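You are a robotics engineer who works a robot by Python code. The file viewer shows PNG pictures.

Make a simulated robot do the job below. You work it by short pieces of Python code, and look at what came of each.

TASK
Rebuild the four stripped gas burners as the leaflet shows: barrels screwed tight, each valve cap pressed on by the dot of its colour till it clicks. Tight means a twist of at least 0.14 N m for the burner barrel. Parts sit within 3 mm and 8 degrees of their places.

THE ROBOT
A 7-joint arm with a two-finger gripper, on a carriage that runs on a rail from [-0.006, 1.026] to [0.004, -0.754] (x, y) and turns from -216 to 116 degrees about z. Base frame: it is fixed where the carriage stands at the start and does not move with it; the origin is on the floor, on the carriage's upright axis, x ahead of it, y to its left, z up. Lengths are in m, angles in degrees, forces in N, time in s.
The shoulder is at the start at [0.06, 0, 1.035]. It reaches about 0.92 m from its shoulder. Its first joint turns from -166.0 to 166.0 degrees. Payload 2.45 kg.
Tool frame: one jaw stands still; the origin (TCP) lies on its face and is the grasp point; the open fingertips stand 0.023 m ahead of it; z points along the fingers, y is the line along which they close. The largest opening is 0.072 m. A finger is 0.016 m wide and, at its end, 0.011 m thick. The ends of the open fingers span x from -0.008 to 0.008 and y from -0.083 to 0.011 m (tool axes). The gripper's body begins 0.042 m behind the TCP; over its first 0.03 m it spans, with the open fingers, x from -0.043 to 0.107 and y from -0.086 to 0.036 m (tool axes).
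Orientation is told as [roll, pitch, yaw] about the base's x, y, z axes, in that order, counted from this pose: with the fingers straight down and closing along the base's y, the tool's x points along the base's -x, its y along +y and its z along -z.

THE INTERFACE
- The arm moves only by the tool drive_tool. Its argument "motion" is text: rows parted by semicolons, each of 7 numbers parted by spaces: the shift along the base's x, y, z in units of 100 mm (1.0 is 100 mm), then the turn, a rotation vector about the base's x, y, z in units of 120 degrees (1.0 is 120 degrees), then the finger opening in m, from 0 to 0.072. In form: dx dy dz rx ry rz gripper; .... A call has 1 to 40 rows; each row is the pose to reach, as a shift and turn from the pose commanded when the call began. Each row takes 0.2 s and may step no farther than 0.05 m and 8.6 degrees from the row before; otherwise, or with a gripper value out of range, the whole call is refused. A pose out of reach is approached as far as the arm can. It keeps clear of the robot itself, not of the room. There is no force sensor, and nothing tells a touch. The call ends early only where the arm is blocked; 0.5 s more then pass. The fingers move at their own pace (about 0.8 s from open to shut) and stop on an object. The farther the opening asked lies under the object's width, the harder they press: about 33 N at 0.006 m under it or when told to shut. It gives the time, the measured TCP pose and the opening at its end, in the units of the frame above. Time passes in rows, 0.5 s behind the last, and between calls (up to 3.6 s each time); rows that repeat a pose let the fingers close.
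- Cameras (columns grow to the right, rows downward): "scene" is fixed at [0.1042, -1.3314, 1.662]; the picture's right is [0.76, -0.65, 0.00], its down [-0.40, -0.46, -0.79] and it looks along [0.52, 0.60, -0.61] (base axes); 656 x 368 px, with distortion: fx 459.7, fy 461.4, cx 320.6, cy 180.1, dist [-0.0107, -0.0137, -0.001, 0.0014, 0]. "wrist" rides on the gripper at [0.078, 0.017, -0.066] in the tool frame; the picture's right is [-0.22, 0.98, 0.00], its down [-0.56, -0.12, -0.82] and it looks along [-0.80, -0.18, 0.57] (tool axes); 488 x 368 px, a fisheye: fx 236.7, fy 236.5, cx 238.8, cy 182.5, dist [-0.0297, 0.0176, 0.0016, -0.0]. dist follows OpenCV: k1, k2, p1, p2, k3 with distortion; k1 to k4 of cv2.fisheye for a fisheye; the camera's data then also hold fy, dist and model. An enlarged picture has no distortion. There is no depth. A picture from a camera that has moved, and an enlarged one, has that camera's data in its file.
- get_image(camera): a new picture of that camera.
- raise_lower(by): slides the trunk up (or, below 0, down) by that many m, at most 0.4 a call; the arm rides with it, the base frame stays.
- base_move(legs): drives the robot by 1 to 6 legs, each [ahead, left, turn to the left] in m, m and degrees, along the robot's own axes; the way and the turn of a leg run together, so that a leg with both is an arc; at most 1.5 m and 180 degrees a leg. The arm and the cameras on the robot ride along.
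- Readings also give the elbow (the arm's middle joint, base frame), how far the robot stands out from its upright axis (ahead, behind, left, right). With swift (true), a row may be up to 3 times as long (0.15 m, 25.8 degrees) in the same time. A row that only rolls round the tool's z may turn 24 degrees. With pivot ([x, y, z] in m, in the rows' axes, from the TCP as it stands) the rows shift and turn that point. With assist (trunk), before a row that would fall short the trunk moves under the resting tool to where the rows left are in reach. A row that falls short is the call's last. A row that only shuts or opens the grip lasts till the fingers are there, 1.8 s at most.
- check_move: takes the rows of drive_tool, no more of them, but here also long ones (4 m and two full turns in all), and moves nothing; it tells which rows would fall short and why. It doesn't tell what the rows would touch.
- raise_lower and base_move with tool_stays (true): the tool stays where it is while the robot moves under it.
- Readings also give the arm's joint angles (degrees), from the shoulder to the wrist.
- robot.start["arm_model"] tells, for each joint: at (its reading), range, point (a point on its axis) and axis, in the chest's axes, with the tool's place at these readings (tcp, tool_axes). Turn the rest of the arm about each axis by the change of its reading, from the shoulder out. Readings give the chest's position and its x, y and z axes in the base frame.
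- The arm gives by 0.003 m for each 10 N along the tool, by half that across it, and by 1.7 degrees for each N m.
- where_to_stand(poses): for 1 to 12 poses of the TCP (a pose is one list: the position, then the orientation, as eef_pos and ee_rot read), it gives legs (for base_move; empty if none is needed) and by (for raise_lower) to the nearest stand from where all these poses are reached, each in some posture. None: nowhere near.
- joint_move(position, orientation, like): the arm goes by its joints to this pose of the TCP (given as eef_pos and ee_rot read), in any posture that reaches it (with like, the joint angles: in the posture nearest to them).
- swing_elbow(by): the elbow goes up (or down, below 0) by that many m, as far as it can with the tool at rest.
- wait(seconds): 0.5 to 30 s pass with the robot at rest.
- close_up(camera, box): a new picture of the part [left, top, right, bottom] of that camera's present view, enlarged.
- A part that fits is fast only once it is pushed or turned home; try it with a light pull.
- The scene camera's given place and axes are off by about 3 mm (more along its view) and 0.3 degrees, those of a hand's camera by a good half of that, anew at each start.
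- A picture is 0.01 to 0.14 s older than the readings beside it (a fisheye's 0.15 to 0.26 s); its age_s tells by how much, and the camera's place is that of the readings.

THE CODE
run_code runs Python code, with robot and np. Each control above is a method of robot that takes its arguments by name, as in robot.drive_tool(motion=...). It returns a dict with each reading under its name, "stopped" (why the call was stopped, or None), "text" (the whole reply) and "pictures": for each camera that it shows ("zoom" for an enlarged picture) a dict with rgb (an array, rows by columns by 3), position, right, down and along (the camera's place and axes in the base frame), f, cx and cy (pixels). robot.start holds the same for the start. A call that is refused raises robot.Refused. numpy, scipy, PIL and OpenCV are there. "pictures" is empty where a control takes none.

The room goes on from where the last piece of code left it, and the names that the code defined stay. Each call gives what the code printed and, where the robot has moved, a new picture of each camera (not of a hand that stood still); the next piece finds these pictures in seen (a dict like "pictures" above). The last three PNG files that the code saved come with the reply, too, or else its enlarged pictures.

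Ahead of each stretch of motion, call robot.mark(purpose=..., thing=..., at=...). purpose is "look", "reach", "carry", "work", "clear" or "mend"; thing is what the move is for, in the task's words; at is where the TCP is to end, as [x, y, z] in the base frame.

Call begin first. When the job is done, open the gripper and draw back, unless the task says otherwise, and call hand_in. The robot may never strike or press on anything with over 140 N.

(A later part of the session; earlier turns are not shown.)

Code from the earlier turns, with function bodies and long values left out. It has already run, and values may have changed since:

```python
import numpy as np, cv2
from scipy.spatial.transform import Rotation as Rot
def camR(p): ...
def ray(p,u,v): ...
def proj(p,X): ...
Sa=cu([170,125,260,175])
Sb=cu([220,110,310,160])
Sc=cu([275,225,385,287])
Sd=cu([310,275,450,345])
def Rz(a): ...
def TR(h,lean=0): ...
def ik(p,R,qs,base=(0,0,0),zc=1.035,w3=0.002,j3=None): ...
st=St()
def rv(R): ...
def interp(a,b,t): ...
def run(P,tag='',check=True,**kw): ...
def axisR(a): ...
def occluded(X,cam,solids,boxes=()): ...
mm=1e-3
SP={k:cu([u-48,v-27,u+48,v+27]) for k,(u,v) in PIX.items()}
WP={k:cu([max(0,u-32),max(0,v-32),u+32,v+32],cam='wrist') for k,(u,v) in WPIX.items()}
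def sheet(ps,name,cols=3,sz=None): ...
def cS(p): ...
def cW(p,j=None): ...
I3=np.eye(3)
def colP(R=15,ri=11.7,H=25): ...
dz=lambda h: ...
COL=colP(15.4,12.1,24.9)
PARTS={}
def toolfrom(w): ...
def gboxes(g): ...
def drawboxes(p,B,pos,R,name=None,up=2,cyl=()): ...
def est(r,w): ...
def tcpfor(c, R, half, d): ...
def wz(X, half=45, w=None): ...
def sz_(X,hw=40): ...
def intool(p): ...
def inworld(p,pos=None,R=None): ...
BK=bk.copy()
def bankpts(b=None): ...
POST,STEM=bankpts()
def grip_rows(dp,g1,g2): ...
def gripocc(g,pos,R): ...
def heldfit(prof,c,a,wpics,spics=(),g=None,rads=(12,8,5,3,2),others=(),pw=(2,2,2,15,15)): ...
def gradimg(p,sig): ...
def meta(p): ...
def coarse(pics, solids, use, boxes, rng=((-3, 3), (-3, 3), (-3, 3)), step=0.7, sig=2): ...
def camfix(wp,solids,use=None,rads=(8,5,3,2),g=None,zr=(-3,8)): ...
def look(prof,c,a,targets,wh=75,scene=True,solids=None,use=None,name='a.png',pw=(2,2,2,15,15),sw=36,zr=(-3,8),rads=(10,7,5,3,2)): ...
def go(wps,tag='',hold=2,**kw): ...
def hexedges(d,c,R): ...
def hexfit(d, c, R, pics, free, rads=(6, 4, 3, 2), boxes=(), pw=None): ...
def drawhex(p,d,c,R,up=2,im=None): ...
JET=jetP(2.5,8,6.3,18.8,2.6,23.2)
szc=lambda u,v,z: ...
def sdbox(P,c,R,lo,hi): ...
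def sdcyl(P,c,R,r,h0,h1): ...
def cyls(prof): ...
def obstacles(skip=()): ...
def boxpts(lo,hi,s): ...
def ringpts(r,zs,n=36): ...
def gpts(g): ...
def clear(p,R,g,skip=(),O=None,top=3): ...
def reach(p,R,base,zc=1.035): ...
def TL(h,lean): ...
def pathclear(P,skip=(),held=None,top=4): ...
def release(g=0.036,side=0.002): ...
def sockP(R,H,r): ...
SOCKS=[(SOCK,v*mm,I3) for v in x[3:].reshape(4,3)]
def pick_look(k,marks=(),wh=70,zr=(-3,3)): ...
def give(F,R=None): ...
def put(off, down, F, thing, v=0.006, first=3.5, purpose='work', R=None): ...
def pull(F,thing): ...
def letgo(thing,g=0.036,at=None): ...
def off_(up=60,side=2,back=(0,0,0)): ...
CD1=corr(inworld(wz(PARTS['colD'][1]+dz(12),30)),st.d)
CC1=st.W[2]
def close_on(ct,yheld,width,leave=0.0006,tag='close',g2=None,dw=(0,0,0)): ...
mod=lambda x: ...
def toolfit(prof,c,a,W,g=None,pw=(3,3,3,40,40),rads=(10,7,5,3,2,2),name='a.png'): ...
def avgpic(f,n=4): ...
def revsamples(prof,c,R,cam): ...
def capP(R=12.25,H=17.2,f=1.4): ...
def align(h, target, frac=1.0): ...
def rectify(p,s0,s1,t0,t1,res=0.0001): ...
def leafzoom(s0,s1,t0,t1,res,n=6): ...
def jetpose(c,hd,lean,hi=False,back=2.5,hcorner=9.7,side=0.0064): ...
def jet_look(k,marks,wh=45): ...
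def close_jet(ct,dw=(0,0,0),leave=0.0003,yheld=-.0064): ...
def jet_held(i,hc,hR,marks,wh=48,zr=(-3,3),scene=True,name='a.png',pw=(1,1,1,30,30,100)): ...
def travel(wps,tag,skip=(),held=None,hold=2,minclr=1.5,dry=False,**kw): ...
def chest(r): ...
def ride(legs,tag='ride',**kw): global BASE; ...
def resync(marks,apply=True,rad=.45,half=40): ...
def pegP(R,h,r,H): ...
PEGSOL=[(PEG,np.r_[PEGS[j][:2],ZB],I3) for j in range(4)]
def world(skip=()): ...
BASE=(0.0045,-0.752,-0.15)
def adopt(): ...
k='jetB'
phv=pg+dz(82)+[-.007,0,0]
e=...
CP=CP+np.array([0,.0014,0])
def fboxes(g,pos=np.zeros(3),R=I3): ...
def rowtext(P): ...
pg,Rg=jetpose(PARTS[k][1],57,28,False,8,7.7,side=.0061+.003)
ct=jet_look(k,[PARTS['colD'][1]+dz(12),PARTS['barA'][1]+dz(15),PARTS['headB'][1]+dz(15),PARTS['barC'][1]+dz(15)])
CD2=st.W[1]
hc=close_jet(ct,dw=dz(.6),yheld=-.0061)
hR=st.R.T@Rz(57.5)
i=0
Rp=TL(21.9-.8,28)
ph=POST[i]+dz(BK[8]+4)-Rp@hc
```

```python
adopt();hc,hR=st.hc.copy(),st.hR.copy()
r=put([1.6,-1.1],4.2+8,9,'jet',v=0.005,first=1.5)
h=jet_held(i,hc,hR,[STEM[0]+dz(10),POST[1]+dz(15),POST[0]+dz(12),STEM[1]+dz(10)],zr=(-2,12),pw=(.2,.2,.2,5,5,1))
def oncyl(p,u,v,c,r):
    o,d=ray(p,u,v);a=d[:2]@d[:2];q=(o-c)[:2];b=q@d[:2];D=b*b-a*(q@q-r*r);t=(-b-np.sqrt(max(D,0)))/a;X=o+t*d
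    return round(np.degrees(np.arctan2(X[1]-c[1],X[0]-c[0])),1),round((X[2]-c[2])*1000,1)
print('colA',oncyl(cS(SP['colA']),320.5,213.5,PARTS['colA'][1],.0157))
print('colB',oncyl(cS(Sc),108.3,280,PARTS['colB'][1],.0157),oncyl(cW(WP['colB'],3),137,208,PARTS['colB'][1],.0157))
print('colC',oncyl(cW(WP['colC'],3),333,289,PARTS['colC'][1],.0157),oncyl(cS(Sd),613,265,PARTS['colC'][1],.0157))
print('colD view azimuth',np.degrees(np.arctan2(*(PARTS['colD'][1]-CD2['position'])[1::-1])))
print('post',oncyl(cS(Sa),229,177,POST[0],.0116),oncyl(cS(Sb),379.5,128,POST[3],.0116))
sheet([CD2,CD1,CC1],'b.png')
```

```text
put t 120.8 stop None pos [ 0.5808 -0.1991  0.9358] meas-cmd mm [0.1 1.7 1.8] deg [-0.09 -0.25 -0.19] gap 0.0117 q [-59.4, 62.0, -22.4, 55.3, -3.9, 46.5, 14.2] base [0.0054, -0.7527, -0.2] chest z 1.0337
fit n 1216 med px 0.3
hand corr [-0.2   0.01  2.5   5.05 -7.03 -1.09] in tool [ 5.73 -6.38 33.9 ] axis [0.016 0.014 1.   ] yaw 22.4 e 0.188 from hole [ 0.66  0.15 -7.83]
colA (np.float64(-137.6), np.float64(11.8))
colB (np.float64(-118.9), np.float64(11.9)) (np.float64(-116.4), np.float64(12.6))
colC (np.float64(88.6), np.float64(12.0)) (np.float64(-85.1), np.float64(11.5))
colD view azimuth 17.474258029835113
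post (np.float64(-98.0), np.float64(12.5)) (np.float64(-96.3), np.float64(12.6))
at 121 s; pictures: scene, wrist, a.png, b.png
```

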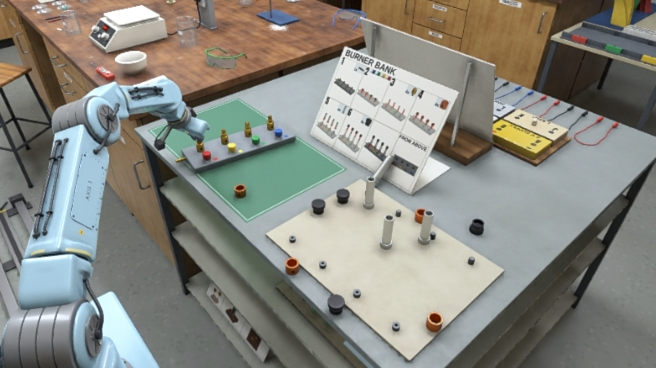

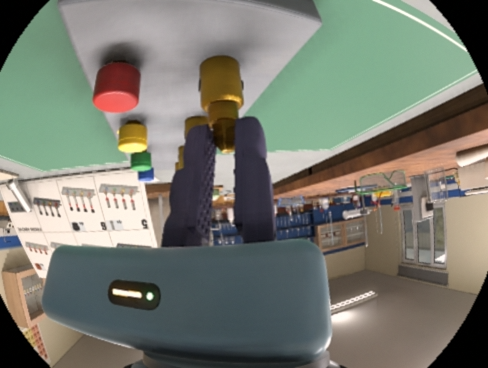

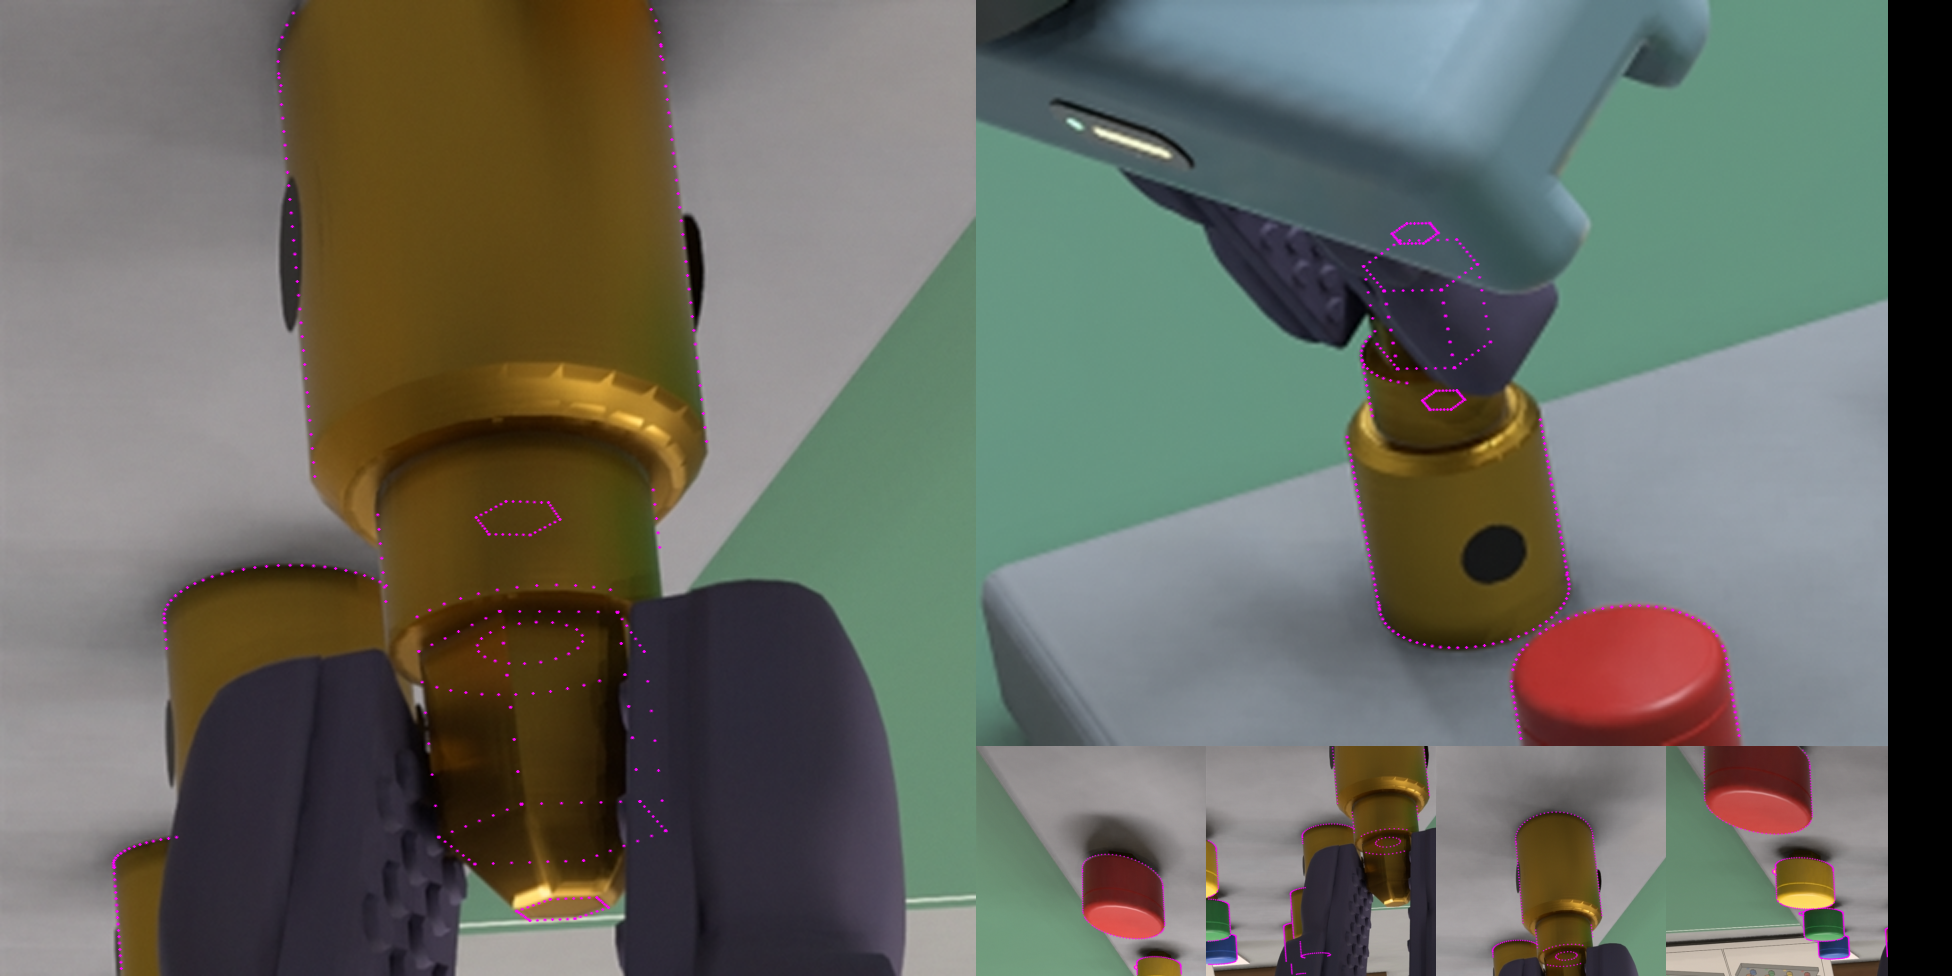

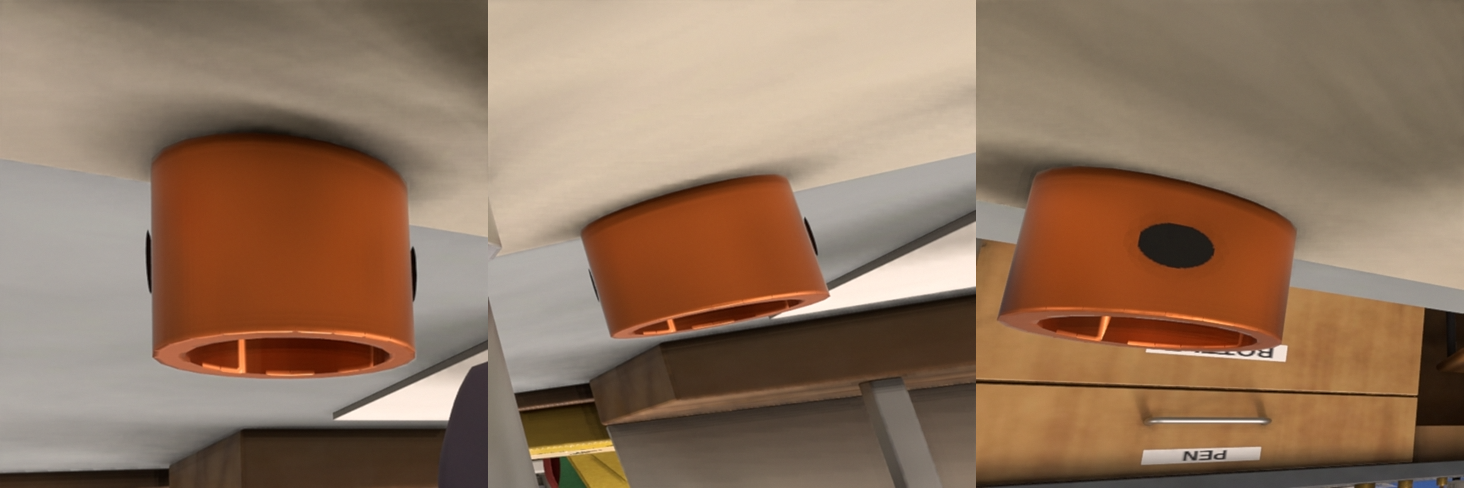

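```python
PARTS['jet1']=(JET,POST[0]+dz(BK[8]-8),Rz(22))
HOLE=dict(colA=42.4,colB=62,colC=91.5,colD=107);TH=81.87
def colpose(c,hd,ln,hi=False,hg=16,side=.015,d=.016):
    R=TR(hd,ln) if hi else TL(hd,ln);return tcpfor(c+dz(hg),R,side,d),R
k='colD';res=[]
for hi in(False,True):
  for hd in range(-30,50,5):
    for ln in(28,31,34,37):
        p,R=colpose(PARTS[k][1],hd,ln,hi,side=.018);rc=reach(p,R,BASE)
        if rc>.724: continue
        cl=clear(p,R,.040,[k,'table'],top=4);cl=[c for c in cl if c[1]!='F:board']
        p2,R2=colpose(POST[0],hd+TH-HOLE[k],ln,hi);res.append((cl[0][0],hi,hd,ln,rc,cl[:3],reach(p2,R2,BASE),clear(p2,R2,.038,['post1','jet1'],top=2)))
for x in sorted(res,key=lambda x:-x[0])[:16]: print(x)
```

```text
(9.0, True, -30, 31, 0.7189, [(9.0, 'B:barC'), (28.5, 'F:barC'), (30.0, 'F:peg2')], 0.7744, [(5.9, 'F:bank'), (20.0, 'F:red')])
(9.0, True, -30, 34, 0.7111, [(9.0, 'B:barC'), (28.2, 'F:barC'), (28.5, 'B:barB')], 0.7771, [(5.7, 'F:bank'), (19.9, 'F:red')])
(9.0, True, -30, 37, 0.7036, [(9.0, 'B:barC'), (23.5, 'B:barB'), (27.3, 'F:peg2')], 0.7798, [(5.6, 'F:bank'), (19.9, 'F:red')])
(7.0, True, -25, 31, 0.7168, [(7.0, 'B:barC'), (26.2, 'B:barB'), (27.7, 'F:barC')], 0.7655, [(5.9, 'F:bank'), (18.3, 'F:red')])
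(7.0, True, -25, 34, 0.7086, [(7.0, 'B:barC'), (23.5, 'B:barB'), (26.6, 'F:peg2')], 0.7675, [(5.7, 'F:bank'), (18.2, 'F:red')])
(7.0, True, -25, 37, 0.7007, [(7.0, 'B:barC'), (19.0, 'B:barB'), (25.2, 'F:peg2')], 0.7695, [(5.6, 'F:bank'), (18.1, 'F:red')])
(4.4, True, -20, 31, 0.7155, [(4.4, 'B:barC'), (23.4, 'B:barB'), (25.2, 'F:peg2')], 0.7566, [(5.9, 'F:bank'), (16.8, 'F:red')])
(4.4, True, -20, 34, 0.707, [(4.4, 'B:barC'), (19.8, 'B:barB'), (24.1, 'F:peg2')], 0.7578, [(5.7, 'F:bank'), (16.7, 'F:red')])
(4.4, True, -20, 37, 0.6989, [(4.4, 'B:barC'), (15.6, 'B:barB'), (23.0, 'F:peg2')], 0.7591, [(5.6, 'F:bank'), (16.7, 'F:red')])
(1.4, True, -15, 34, 0.7065, [(1.4, 'B:barC'), (19.5, 'B:barB'), (21.4, 'F:peg2')], 0.7481, [(5.7, 'F:bank'), (15.6, 'F:red')])
(1.3, True, -15, 31, 0.7151, [(1.3, 'B:barC'), (22.4, 'F:barC'), (22.5, 'F:peg2')], 0.7476, [(5.9, 'F:bank'), (15.6, 'F:red')])
(1.3, True, -15, 37, 0.6982, [(1.3, 'B:barC'), (13.4, 'B:barB'), (20.3, 'F:peg2')], 0.7487, [(5.6, 'F:bank'), (15.6, 'F:red')])
(-2.0, False, -30, 37, 0.7208, [(-2.0, 'B:barC'), (9.2, 'B:barA'), (10.7, 'B:board')], 0.808, [(5.6, 'F:bank'), (17.9, 'F:red')])
(-2.2, True, -10, 31, 0.7157, [(-2.2, 'B:barC'), (19.4, 'F:barC'), (19.5, 'F:peg2')], 0.7387, [(5.9, 'F:bank'), (14.9, 'F:red')])
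(-2.2, True, -10, 34, 0.7069, [(-2.2, 'B:barC'), (18.7, 'F:peg2'), (19.0, 'F:barC')], 0.7384, [(5.7, 'F:bank'), (14.9, 'F:red')])
(-2.2, True, -10, 37, 0.6985, [(-2.2, 'B:barC'), (12.6, 'B:barB'), (17.6, 'F:peg2')], 0.7382, [(5.6, 'F:bank'), (14.8, 'F:red')])
at 121 s; pictures: none, as the robot has not moved
```

```python
q=np.array([0,70,0,40,0,50,-150.])
for hd in(-30,-35,-40,-45):
    for ln in(32,35,38):
        p,R=colpose(PARTS['colD'][1],hd,ln,True,hg=17,side=.018);p2,R2=colpose(POST[0],hd-25,ln,True,hg=17);B3=(.003,-.5,0)
        print(hd,ln,reach(p,R,BASE),[c for c in clear(p,R,.04,['colD','table'],top=4) if c[1]!='F:board'][:2],[ik(p,R,q,BASE,w3=.05,j3=j)[0].round().astype(int).tolist() for j in(-15,15)],reach(p2,R2,B3),clear(p2,R2,.038,['post1','jet1'],top=3)[1:])
for k,i,base,hq,ln in(('colC',1,BASE,25,31),('colC',1,BASE,35,30),('colB',2,B3,22,15),('colB',2,B3,10,18),('colA',3,B3,22,28),('colA',3,B3,30,29)):
    hd=hq-(TH-HOLE[k]);p,R=colpose(PARTS[k][1],hd,ln,side=.018);p2,R2=colpose(POST[i],hq,ln)
    print(k,round(hd),hq,ln,reach(p,R,base),clear(p,R,.04,[k],top=4),reach(p2,R2,base),clear(p2,R2,.038,['post%d'%(i+1),'jet%d'%(i+1)],top=3),ik(p,R,np.array([0,60,0,60,0,40,-20.]),base,w3=.05)[0].round())
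```

```text
-30 32 0.7163 [(9.0, 'B:barC'), (28.7, 'F:barC')] [[-1, 73, -15, 38, -14, 48, -161], [7, 73, 15, 38, -53, 53, -149]] 0.5914 [(19.9, 'F:red'), (24.5, 'F:nipple')]
-30 35 0.7086 [(9.1, 'B:barC'), (27.5, 'B:barB')] [[-2, 71, -15, 43, -16, 42, -157], [8, 71, 15, 43, -57, 47, -141]] 0.5919 [(19.9, 'F:red'), (24.9, 'F:nipple')]
-30 38 0.7012 [(9.0, 'B:barC'), (22.4, 'B:barB')] [[-3, 70, -15, 47, -19, 36, -151], [8, 70, 15, 47, -62, 43, -134]] 0.5925 [(19.8, 'F:red'), (25.1, 'F:nipple')]
-35 32 0.7195 [(10.5, 'B:barC'), (30.0, 'F:barC')] [[-2, 74, -15, 35, -19, 52, -155], [6, 74, 15, 35, -56, 56, -144]] 0.6006 [(21.9, 'F:red'), (22.7, 'F:nipple')]
-35 35 0.7121 [(10.9, 'B:barC'), (29.8, 'F:barC')] [[-3, 72, -15, 40, -21, 46, -150], [7, 72, 15, 40, -60, 52, -137]] 0.6019 [(21.9, 'F:red'), (23.1, 'F:nipple')]
-35 38 0.7052 [(11.7, 'B:barC'), (27.8, 'B:barB')] [[-3, 71, -15, 45, -24, 40, -144], [7, 71, 15, 45, -65, 48, -130]] 0.6032 [(21.8, 'F:red'), (23.4, 'F:nipple')]
-40 32 0.7235 [(12.7, 'B:barC'), (29.3, 'F:peg3')] [[-2, 76, -15, 32, -23, 57, -150], [5, 76, 15, 32, -59, 61, -141]] 0.6098 [(21.2, 'F:nipple'), (24.1, 'F:red')]
-40 35 0.7166 [(13.9, 'B:barC'), (29.3, 'F:peg3')] [[-3, 74, -15, 37, -25, 50, -144], [5, 74, 15, 37, -63, 56, -134]] 0.6118 [(21.5, 'F:nipple'), (24.0, 'F:red')]
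-40 38 0.7102 [(15.4, 'B:barC'), (29.3, 'F:peg3')] [[-4, 72, -15, 42, -29, 45, -138], [6, 72, 15, 42, -67, 53, -127]] 0.6138 [(21.8, 'F:nipple'), (24.0, 'F:red')]
-45 32 0.7283 [(15.9, 'B:barC'), (29.1, 'F:peg3')] [[-2, 78, -15, 27, -27, 63, -146], [4, 78, 15, 27, -61, 67, -139]] 0.619 [(19.9, 'F:nipple'), (26.4, 'F:red')]
-45 35 0.722 [(17.7, 'B:barC'), (29.1, 'F:peg3')] [[-3, 76, -15, 33, -29, 56, -140], [4, 76, 15, 33, -65, 62, -132]] 0.6216 [(20.1, 'F:nipple'), (26.4, 'F:red')]
-45 38 0.7161 [(19.7, 'B:barC'), (29.1, 'F:peg3')] [[-4, 74, -15, 38, -32, 51, -134], [4, 74, 15, 38, -69, 58, -125]] 0.6243 [(20.4, 'F:nipple'), (26.3, 'F:red')]
colC 35 25 31 0.5997 [(5.9, 'F:board'), (13.9, 'F:table'), (32.3, 'B:table'), (36.6, 'F:sock4')] 0.7198 [(4.0, 'F:yellow'), (5.9, 'F:bank'), (15.4, 'F:stem2')] [  35.   53.    0.   83.   33.   49. -117.]
colC 45 35 30 0.6165 [(5.9, 'F:board'), (13.9, 'F:table'), (34.6, 'B:table'), (38.9, 'F:sock4')] 0.7159 [(5.9, 'F:bank'), (9.3, 'B:jet1'), (10.1, 'F:yellow')] [  35.   55.    0.   78.   25.   58. -123.]
colB 2 22 15 0.4708 [(7.2, 'F:table'), (11.6, 'F:board'), (37.7, 'F:sock2'), (51.1, 'F:sock1')] 0.6914 [(7.2, 'F:bank'), (7.7, 'F:green'), (16.8, 'F:stem3')] [ 29.  39.  -0. 113.  23.  19. -62.]
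colB -10 10 18 0.4602 [(6.9, 'F:board'), (6.9, 'F:table'), (44.9, 'F:sock2'), (48.1, 'F:sock1')] 0.6861 [(4.2, 'F:green'), (6.9, 'F:bank'), (11.9, 'F:stem3')] [ 28.  38.  -0. 115.  28.  12. -52.]
colA -17 22 28 0.4516 [(6.2, 'F:table'), (39.9, 'B:table'), (89.6, 'B:bank'), (104.5, 'B:red')] 0.7185 [(3.7, 'F:blue'), (6.1, 'F:bank'), (15.0, 'F:stem4')] [-14.  39.  -0. 117.  90. -16. -54.]
colA -9 30 29 0.4407 [(6.1, 'F:table'), (43.7, 'B:table'), (102.6, 'B:bank'), (110.5, 'B:red')] 0.715 [(6.0, 'F:bank'), (7.4, 'F:blue'), (13.7, 'B:jet3')] [-13.  39.  -0. 119.  67. -14. -40.]
at 121 s; pictures: none, as the robot has not moved
```

```python
letgo('jet',g=0.024,at=st.seat-dz(.3))
k='colC';i=1;hq=30;ln=30.5;hd=hq-(TH-HOLE[k]);pg,Rg=colpose(PARTS[k][1],hd,ln,side=.0148+.004)
robot.mark(purpose='reach',thing='air collar',at=pg.tolist())
r=travel(off_(45)+[([0.61,-0.8,0.985],TL(35,30),0.044),(pg+dz(60),Rg,None),(pg,None,None,0.02)],'colC pre',skip=['jet1'],blend=0.05)
ct=pick_look(k,[PEGSOL[3][1]+dz(8),PARTS['barC'][1]+dz(15),PARTS['barB'][1]+dz(15),SOCKS[3][1]+dz(6)],wh=80)
```

```text
let go t 121.5 stop None pos [ 0.5808 -0.199   0.9358] meas-cmd mm [ 0.6  2.  -0.3] deg [-0.09 -0.25 -0.19] gap 0.0241 q [-59.4, 62.0, -22.4, 55.4, -3.9, 46.5, 14.2] base [0.0054, -0.7527, -0.2] chest z 1.0336
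27 rows; clear [(3.4, 'F:colC', 23), (3.4, 'F:post1', 0), (5.9, 'F:board', 24), (13.9, 'F:table', 24), (20.9, 'F:red', 0), (32.1, 'F:stem1', 0)]
colC pre t 127.1 stop None pos [ 0.6295 -1.0409  0.8885] meas-cmd mm [-2.3  2.2 -0.8] deg [-0.13  0.02  0.02] gap 0.0437 q [54.9, 58.8, 36.0, 81.5, -12.5, 43.6, -86.7] base [0.0054, -0.7527, -0.2] chest z 1.0342
fit n 543 med px 0.43
cam corr [-1.96  1.73  1.01  3.79  5.43 -3.99] base in tool [  7.85 -21.25  30.6 ]
at 127 s; pictures: scene, wrist, a.png
```

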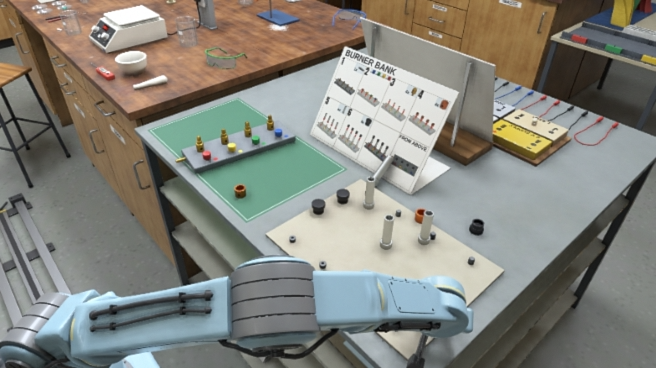

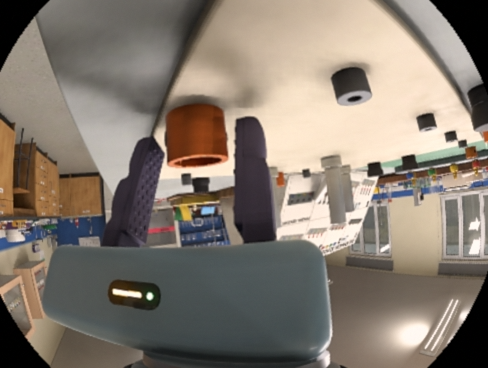

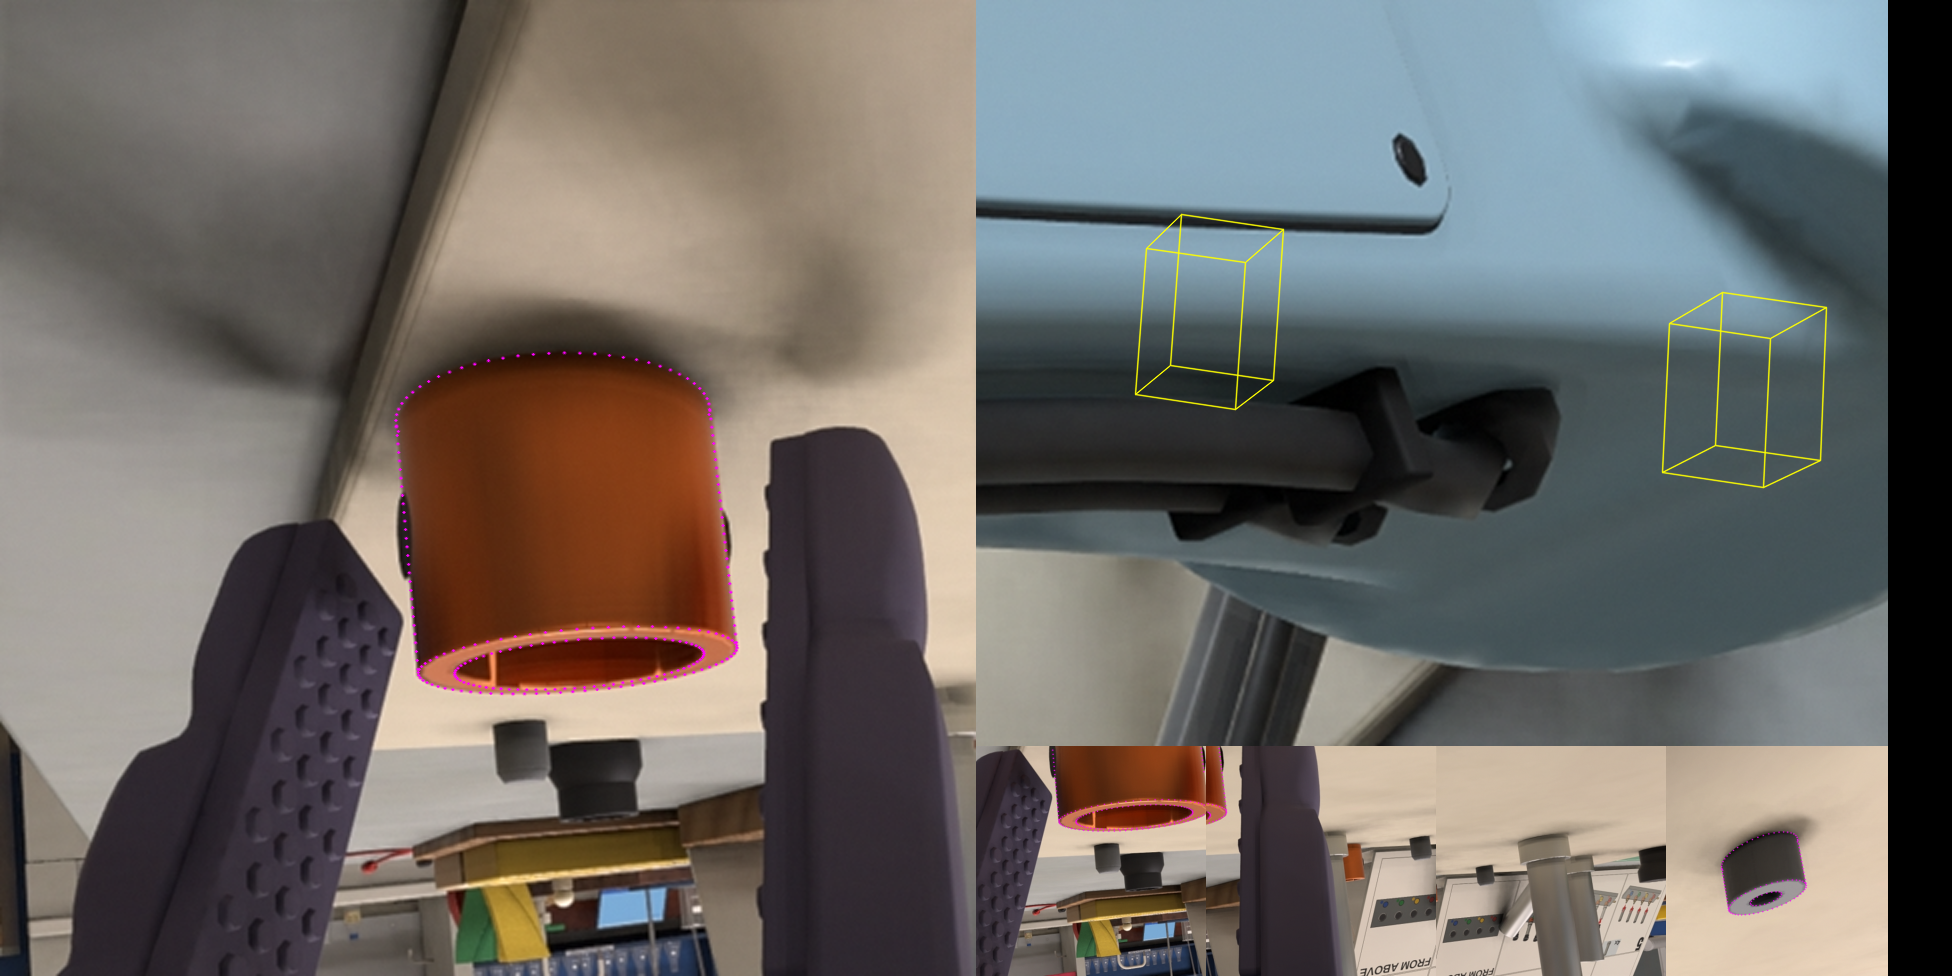

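```python
def holeyaw(pics,c,a0,boxes=(),span=25,rho=15.85,rd=3.7,hh=12.2,R=I3,rb=.0154,show=None):
    # turn of the two dark discs about the collar's axis, by rays
    A=np.arange(a0-span,a0+span+.1,.5);cost=np.zeros(len(A));out=[]
    for p in pics:
        u=proj(p,c+R@dz(hh));rp=p['f']*.021/np.linalg.norm(c-p['position']);H,W=p['rgb'].shape[:2]
        us=np.arange(max(0,int(u[0]-rp*1.4)),min(W,int(u[0]+rp*1.4)));vs=np.arange(max(0,int(u[1]-rp)),min(H,int(u[1]+rp)));U,V=np.meshgrid(us,vs)
        D=np.stack([(U-p['cx'])/p['f'],(V-p['cy'])/p['f'],np.ones(U.shape)],-1).reshape(-1,3)@camR(p)@R;o=(p['position']-c)@R
        rgb=np.asarray(p['rgb'],float)[V,U].reshape(-1,3);dark=(rgb.max(1)<62)&(rgb[:,0]-rgb[:,2]<17)
        a=(D[:,:2]**2).sum(1);b=D[:,:2]@o[:2];disc=b*b-a*(o[:2]@o[:2]-rb**2);tb=np.where(disc>0,(-b-np.sqrt(np.abs(disc)))/a,9)
        for j,an in enumerate(A):
            m=np.zeros(len(D),bool)
            for s in(0,180):
                n=np.array([np.cos(np.radians(an+s)),np.sin(np.radians(an+s)),0])
                for ro in(rho,rho-.3,rho-.6):
                    t=(ro*mm-o@n)/(D@n);X=o+D*t[:,None];q=np.linalg.norm(X-n*ro*mm-dz(hh),axis=1)<rd*mm;q&=(t<tb)&(t>0)
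                    m|=q
            if boxes and m.any(): m[m]&=~occluded(c+(o+D[m]*(np.linalg.norm(o-dz(hh))/np.linalg.norm(D[m],axis=1))[:,None])@R.T,np.array(p['position']),[],boxes)
            cost[j]+=(m&~dark).sum()-(m&dark).sum()
    j=cost.argmin();return A[j],int(cost[j]),A[cost<cost[j]*.85][[0,-1]] if cost[j]<0 else None
print('C',holeyaw([CC1],PARTS['colC'][1],91),holeyaw([st.W[0]],PARTS['colC'][1],91),holeyaw([cW(WP['colC'],3)],PARTS['colC'][1],91),holeyaw([cS(SP['colC'])],PARTS['colC'][1],91))
print('D',holeyaw([CD2],PARTS['colD'][1],105),holeyaw([CD1],PARTS['colD'][1],105),holeyaw([cW(WP['colD'],3)],PARTS['colD'][1],105),holeyaw([cS(SP['colD'])],PARTS['colD'][1],105))
print('B',holeyaw([cS(SP['colB'])],PARTS['colB'][1],62),holeyaw([cW(WP['colB'],3)],PARTS['colB'][1],62),'A',holeyaw([cS(SP['colA'])],PARTS['colA'][1],42))
def close_on(ct,yheld,width,leave=0.0006,tag='close',g2=None,dw=(0,0,0)):
    dw=np.array(dw,float);s=ct[1]-yheld+leave;dp=st.R[:,1]*s+dw;c=ct-st.R.T@dw
    P=[(st.p+dp,st.R,min(st.g,width+.002+abs(s)))]+([(st.p+dp,st.R,width+.003)] if abs(s)>.003 else [])+[(st.p+dp,st.R,max(0,width-.0075) if g2 is None else g2)]
    run(P,tag);return np.array([c[0],yheld,c[2]])
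```

```text
C (np.float64(91.5), -2205, array([89.5, 93. ])) (np.float64(95.5), -45, array([95.5, 96. ])) (np.float64(88.0), -228, array([85.5, 91. ])) (np.float64(94.0), -43, array([92.5, 96. ]))
D (np.float64(99.0), -54, array([99., 99.])) (np.float64(91.5), 0, None) (np.float64(89.0), -59, array([88.5, 99. ])) (np.float64(122.0), 15, None)
B (np.float64(60.5), -202, array([59. , 63.5])) (np.float64(63.5), -303, array([62., 66.])) A (np.float64(42.5), -171, array([40. , 44.5]))
at 127 s; pictures: none, as the robot has not moved
```

```python
adopt();st.psi=0.12
def rowtext(P):
    Q=Rz(-st.psi);Sx=np.array([1,1/1.0015,1])
    return ';'.join(' '.join('%.5f'%x for x in list(Q@((p-st.p)*Sx)*10)+list(Q@np.degrees(rv(R@st.R.T))/120)+[min(.072,max(0,g))]) for p,R,g in P)
hc=close_on(ct,-.01475,.0308,tag='colC close');ha=st.R.T@[0,0,1]
Rp=TL(hq,ln);ph=POST[i]+dz(55)-Rp@hc;print(reach(ph,Rp,BASE),reach(ph+dz(20),Rp,BASE))
del PARTS['colC']
robot.mark(purpose='carry',thing='air collar',at=(ph-dz(55)).tolist())
travel([(st.p+dz(70),None,None),([0.61,-0.8,0.99],TL(36,ln),None),(ph+dz(22)+[-.008,-.04,0],Rp,None),(ph,None,None,0.015)],'colC hover',held=(COL,hc,axisR(ha),.0295),blend=0.04,hold=3)
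h=look(COL,st.p+st.R@hc,st.R@ha,[POST[1]+dz(22),STEM[1]+dz(10),POST[2]+dz(15),STEM[2]+dz(10)],wh=80,solids=world(),use=[j for j,s in enumerate(world()) if s[0] is not JET and s[1][1]>-.4],zr=(-3,3));print((h[1]-POST[i])*1000,holeyaw([st.S,st.W[0]],h[1],TH,R=h[2],boxes=fboxes(.0295,st.p,st.R)))
```

```text
colC close t 128.4 stop None pos [ 0.6333 -1.0444  0.8889] meas-cmd mm [-0.3  1.5 -1.4] deg [-0.13  0.02  0.02] gap 0.0298 q [54.7, 59.3, 35.8, 80.1, -12.8, 44.6, -87.1] base [0.0054, -0.7527, -0.2] chest z 1.0342
0.721 0.7236
27 rows; clear [(7.7, 'H:board', 0), (8.1, 'H:jet2', 22), (13.9, 'F:jet2', 23), (14.1, 'F:board', 0), (15.7, 'H:table', 0), (20.7, 'H:post2', 23)]
colC hover t 133.9 stop None pos [ 0.657  -0.2061  0.9603] meas-cmd mm [ 0.2 -0.3 -1.2] deg [-0.25  0.09 -0.1 ] gap 0.0298 q [-47.6, 68.8, -12.7, 33.6, -10.0, 56.8, -1.6] base [0.0054, -0.7527, -0.2] chest z 1.0342
fit n 1560 med px 0.27
fit n 287 med px 0.37
cam corr [-0.02 -1.86 -0.13  1.1  -2.09 -0.4 ] in tool [  7.92 -15.    29.61] axis [0.012 0.011 1.   ]
[-0.38855266 -2.36447613 55.68638326] (np.float64(84.37), -247, array([82.87, 87.37]))
at 134 s; pictures: scene, wrist, a.png
```

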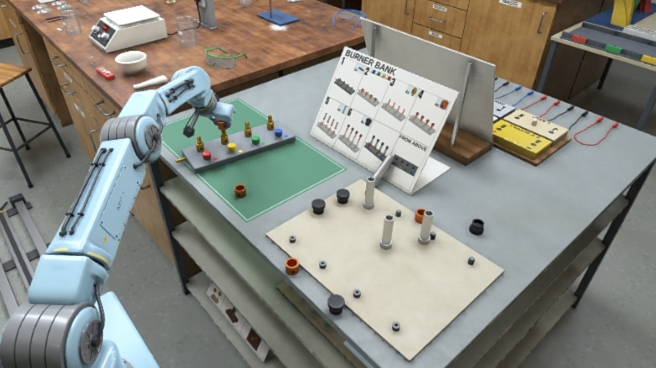

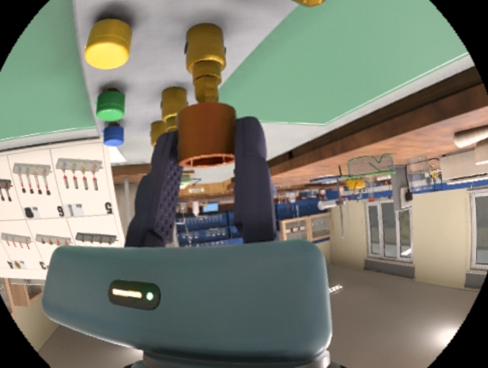

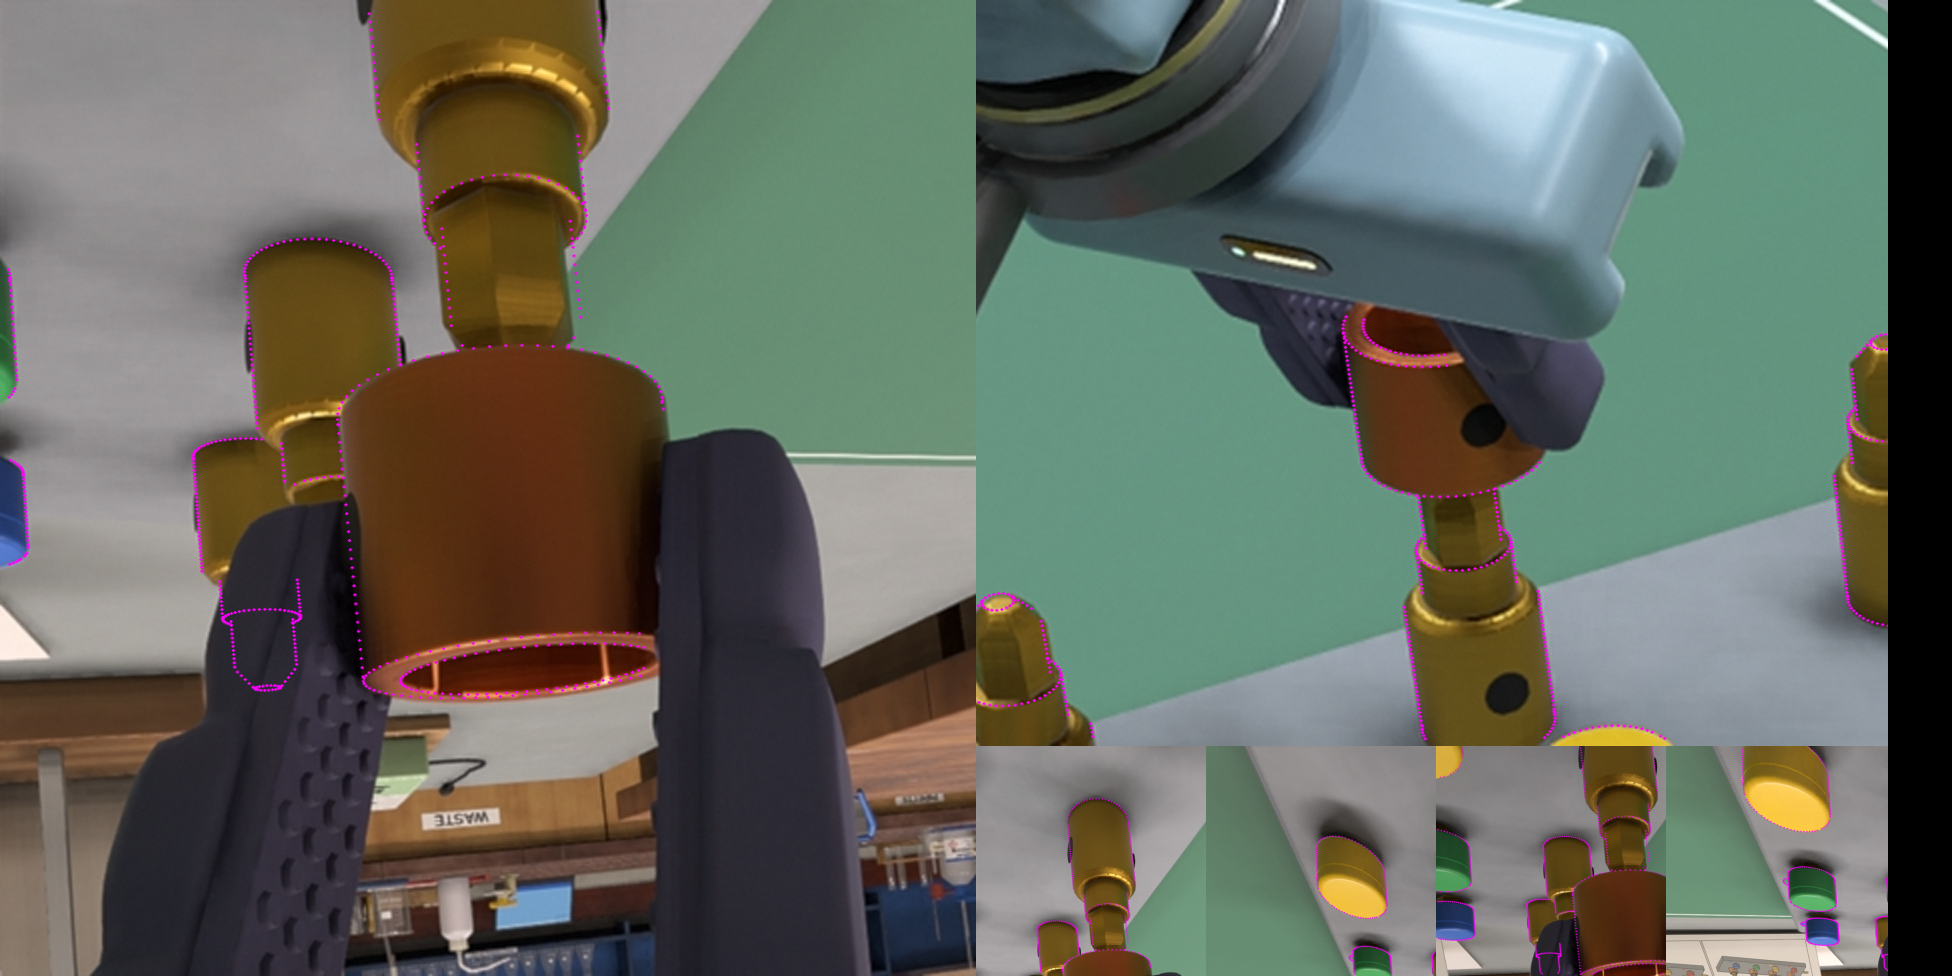

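```python
def lower(h,target,F,thing,dyaw=0,first=8,v=0.012,slow=30,frac=.85,tilt=.7,tag='put'):
    # bring the held part onto the axis through target, then down to it
    adopt();a=h[2][:,2];vv=np.cross(a,[0,0,1]);Q=Rz(dyaw)@Rot.from_rotvec(vv*tilt).as_matrix()
    off=h[1]-target;t=target+np.r_[off[:2]*(1-frac),0];ps=t-Q@(h[1]-st.p);R=Q@st.R;st.seat=ps
    W=[(ps+dz(off[2]*1000-first),R,None,0.006)]
    if off[2]*1000-first>slow+4: W+=[(ps+dz(slow),None,None,v)]
    W+=[(ps+dz(1.5),None,None,0.008),(ps+give([0,0,-F],R),None,None,0.004)]
    robot.mark(purpose='carry',thing=thing,at=ps.tolist());return go(W,tag,blend=0.002)
r=lower(h,POST[i],7,'air collar',dyaw=-2)
BU=lambda:[j for j,s in enumerate(world()) if s[0] is not JET and s[1][1]>-.4 and s[1][0]>.55 and s[1][2]>.87]
h=look(COL,st.p+st.R@st.hc,[0,0,1],[STEM[1]+dz(10),POST[2]+dz(15),STEM[2]+dz(10)],wh=80,solids=world(),use=BU(),zr=(-2,8));print((h[1]-POST[i])*1000,holeyaw([st.S,st.W[0]],h[1],TH,R=h[2],boxes=fboxes(.0295,st.p,st.R)))
```

```text
put t 136.2 stop None pos [ 0.6566 -0.2012  0.9032] meas-cmd mm [-1.   3.9 -0.6] deg [-0.25  0.36 -0.15] gap 0.0298 q [-48.3, 72.9, -13.3, 34.9, -9.0, 50.5, 4.0] base [0.0054, -0.7527, -0.2] chest z 1.0342
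fit n 948 med px 0.27
fit n 228 med px 0.31
cam corr [-0.1   0.98  2.19 -2.5   3.53 -2.72] in tool [  8.05 -15.39  30.16] axis [-0.01  -0.002  1.   ]
[ 0.58686825  0.57662029 -0.17010305] (np.float64(82.37), -442, array([80.37, 85.87]))
at 136 s; pictures: scene, wrist, a.png
```

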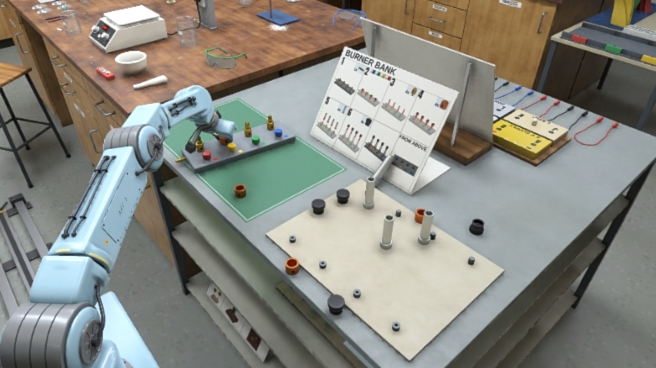

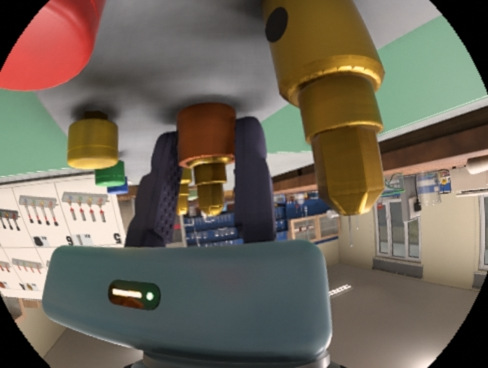

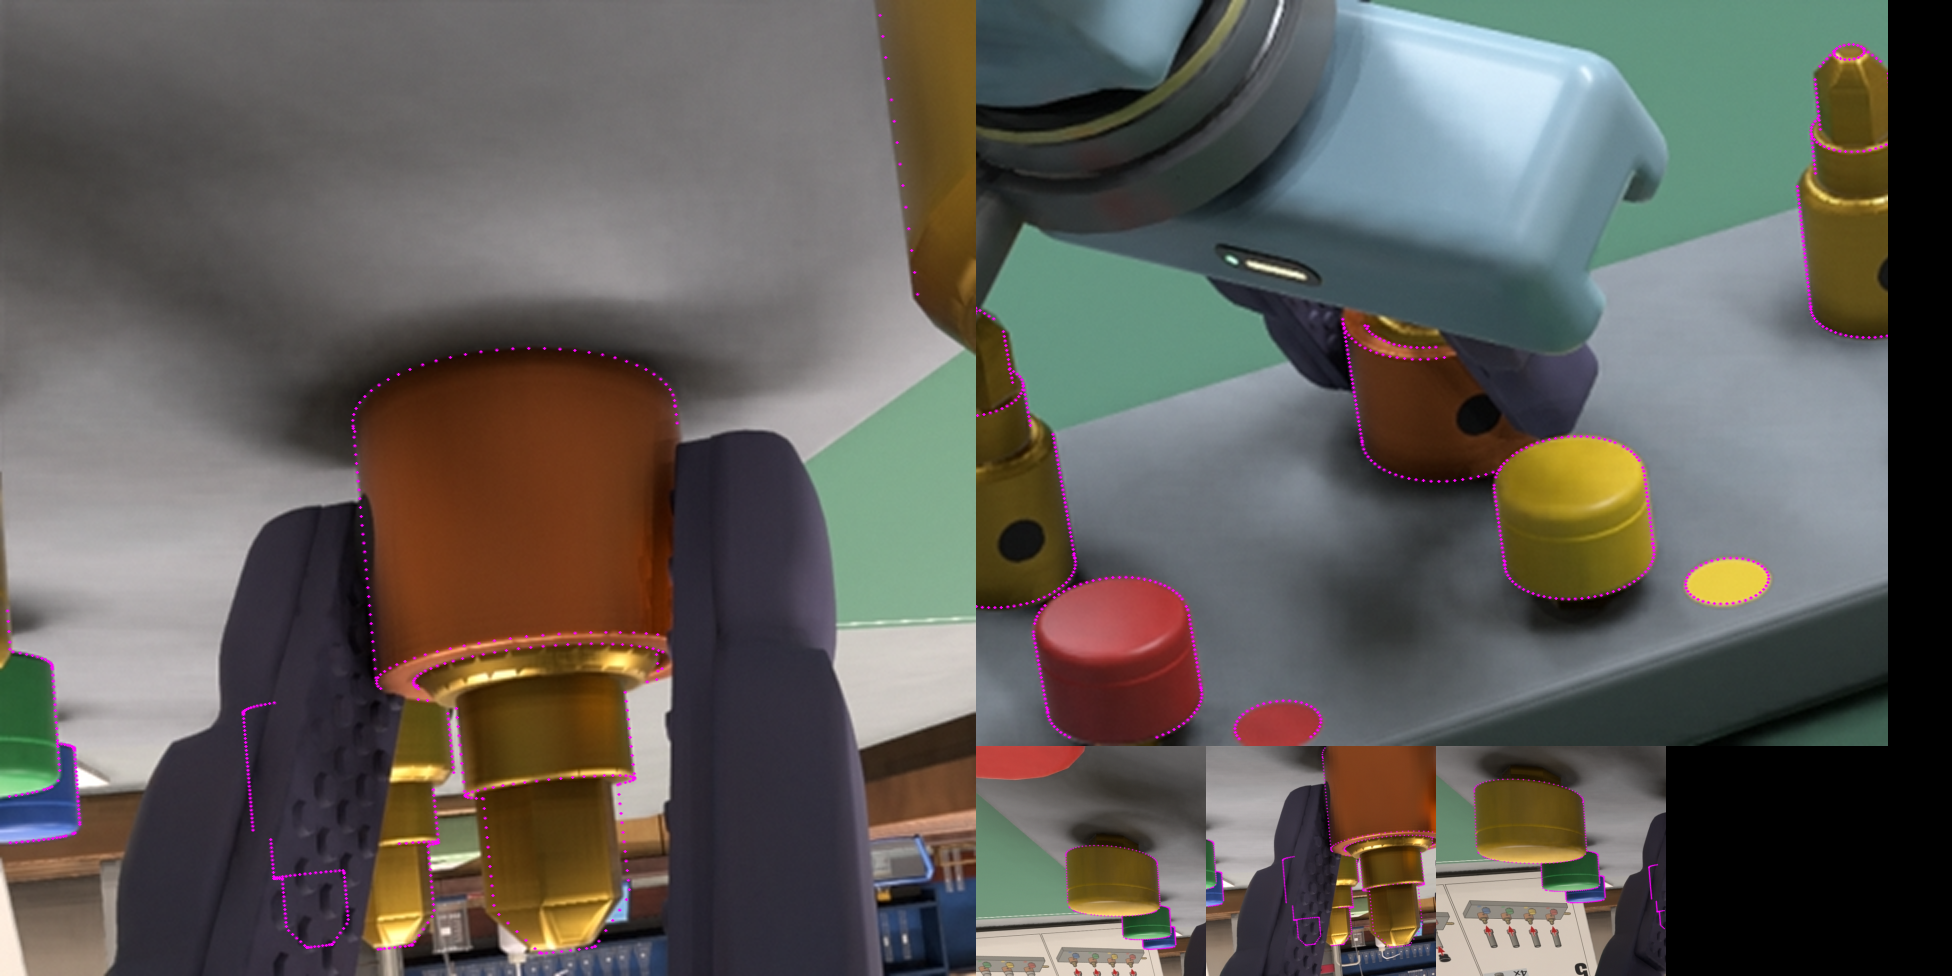

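```python
PARTS['col2']=(COL,POST[1].copy(),I3)
letgo('air collar',g=0.037,at=st.seat+[.0003,.0005,0])
k='colD';hd=-37;ln=35;pg,Rg=colpose(PARTS[k][1],hd,ln,True,hg=17,side=.0148+.004)
phv=pg+dz(45)
robot.mark(purpose='reach',thing='air collar',at=pg.tolist())
Rm=interp((0,st.R,0),(0,Rg,0),.85)[1]
P=travel(off_(62,side=1.5)+[([0.80,-0.70,1.03],Rm,0.043),(pg+dz(115)+[-.006,.008,0],Rg,None),(phv,None,None,0.025)],'colD above',skip=['col2'],blend=0.04,hold=3,dry=True)
print([reach(p,R,BASE) for p,R,g in P]);q=np.array(st.last['joint angles'])
for p,R,g in P[::3]: q,e=ik(p,R,q,BASE,w3=.05,j3=0);print(q.round(),round(e,2))
```

```text
let go t 136.9 stop None pos [ 0.6579 -0.2012  0.9051] meas-cmd mm [ 0.4  3.7 -0.5] deg [-0.09  0.22 -0.1 ] gap 0.0368 q [-48.3, 72.9, -13.3, 34.8, -9.0, 50.4, 4.0] base [0.0054, -0.7526, -0.2] chest z 1.0341
26 rows; clear [(4.4, 'F:post2', 0), (7.3, 'F:yellow', 0), (8.3, 'F:bank', 0), (9.3, 'F:jet2', 0), (14.6, 'B:jet1', 0), (17.1, 'B:red', 0)]
[0.7175, 0.7201, 0.7148, 0.7077, 0.7022, 0.698, 0.6949, 0.6926, 0.6911, 0.69, 0.6893, 0.689, 0.6888, 0.6889, 0.6893, 0.6903, 0.6939, 0.7007, 0.7094, 0.7152, 0.715, 0.7149, 0.715, 0.715, 0.715, 0.715]
[-45.  71.  -0.  37. -26.  50.  11.] 0.0
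[-40.  63.   0.  43. -23.  57. -12.] 0.0
[-32.  58.   0.  50. -24.  62. -42.] 0.0
[-25.  55.   0.  52. -29.  67. -70.] 0.0
[-18.  54.   0.  53. -36.  69. -95.] 0.0
[ -10.   54.    0.   52.  -41.   66. -119.] 0.0
[  -1.   61.    0.   42.  -42.   61. -143.] 0.0
[   2.   68.   -0.   39.  -41.   54. -145.] 0.0
[   2.   69.    0.   38.  -41.   54. -145.] 0.0
at 137 s; pictures: scene, wrist
```

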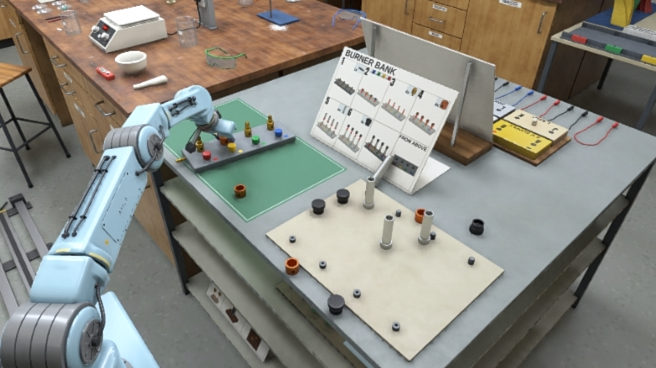

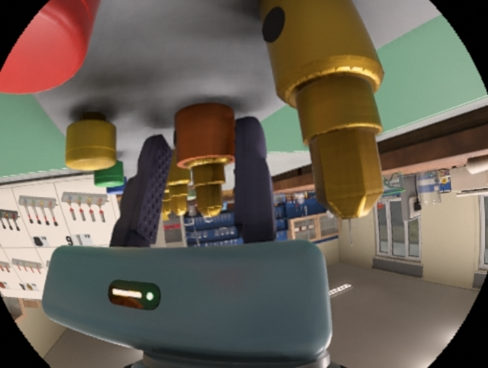

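```python
run(P,'colD above')
e,d=resync([PARTS['colD'][1]+dz(12),PEGSOL[1][1]+dz(8),PEGSOL[2][1]+dz(8),PARTS['headD'][1]-dz(10),PARTS['barC'][1]+dz(20)],rad=.25,half=45)
print(holeyaw([st.W[0]],PARTS['colD'][1],100))
```

```text
colD above t 142.2 stop None pos [ 0.858  -0.8348  0.9339] meas-cmd mm [-2.7  3.5 -0.7] deg [ 0.2  -0.15  0.07] gap 0.0429 q [1.5, 68.8, -0.2, 39.2, -41.2, 53.1, -144.0] base [0.0054, -0.7527, -0.2] chest z 1.0341
fit n 741 med px 0.42
hand corr [-0.19  1.77  0.25] [11.7 -0.6 -2.3]
(np.float64(110.0), 233, None)
at 142 s; pictures: scene, wrist, b.png
```

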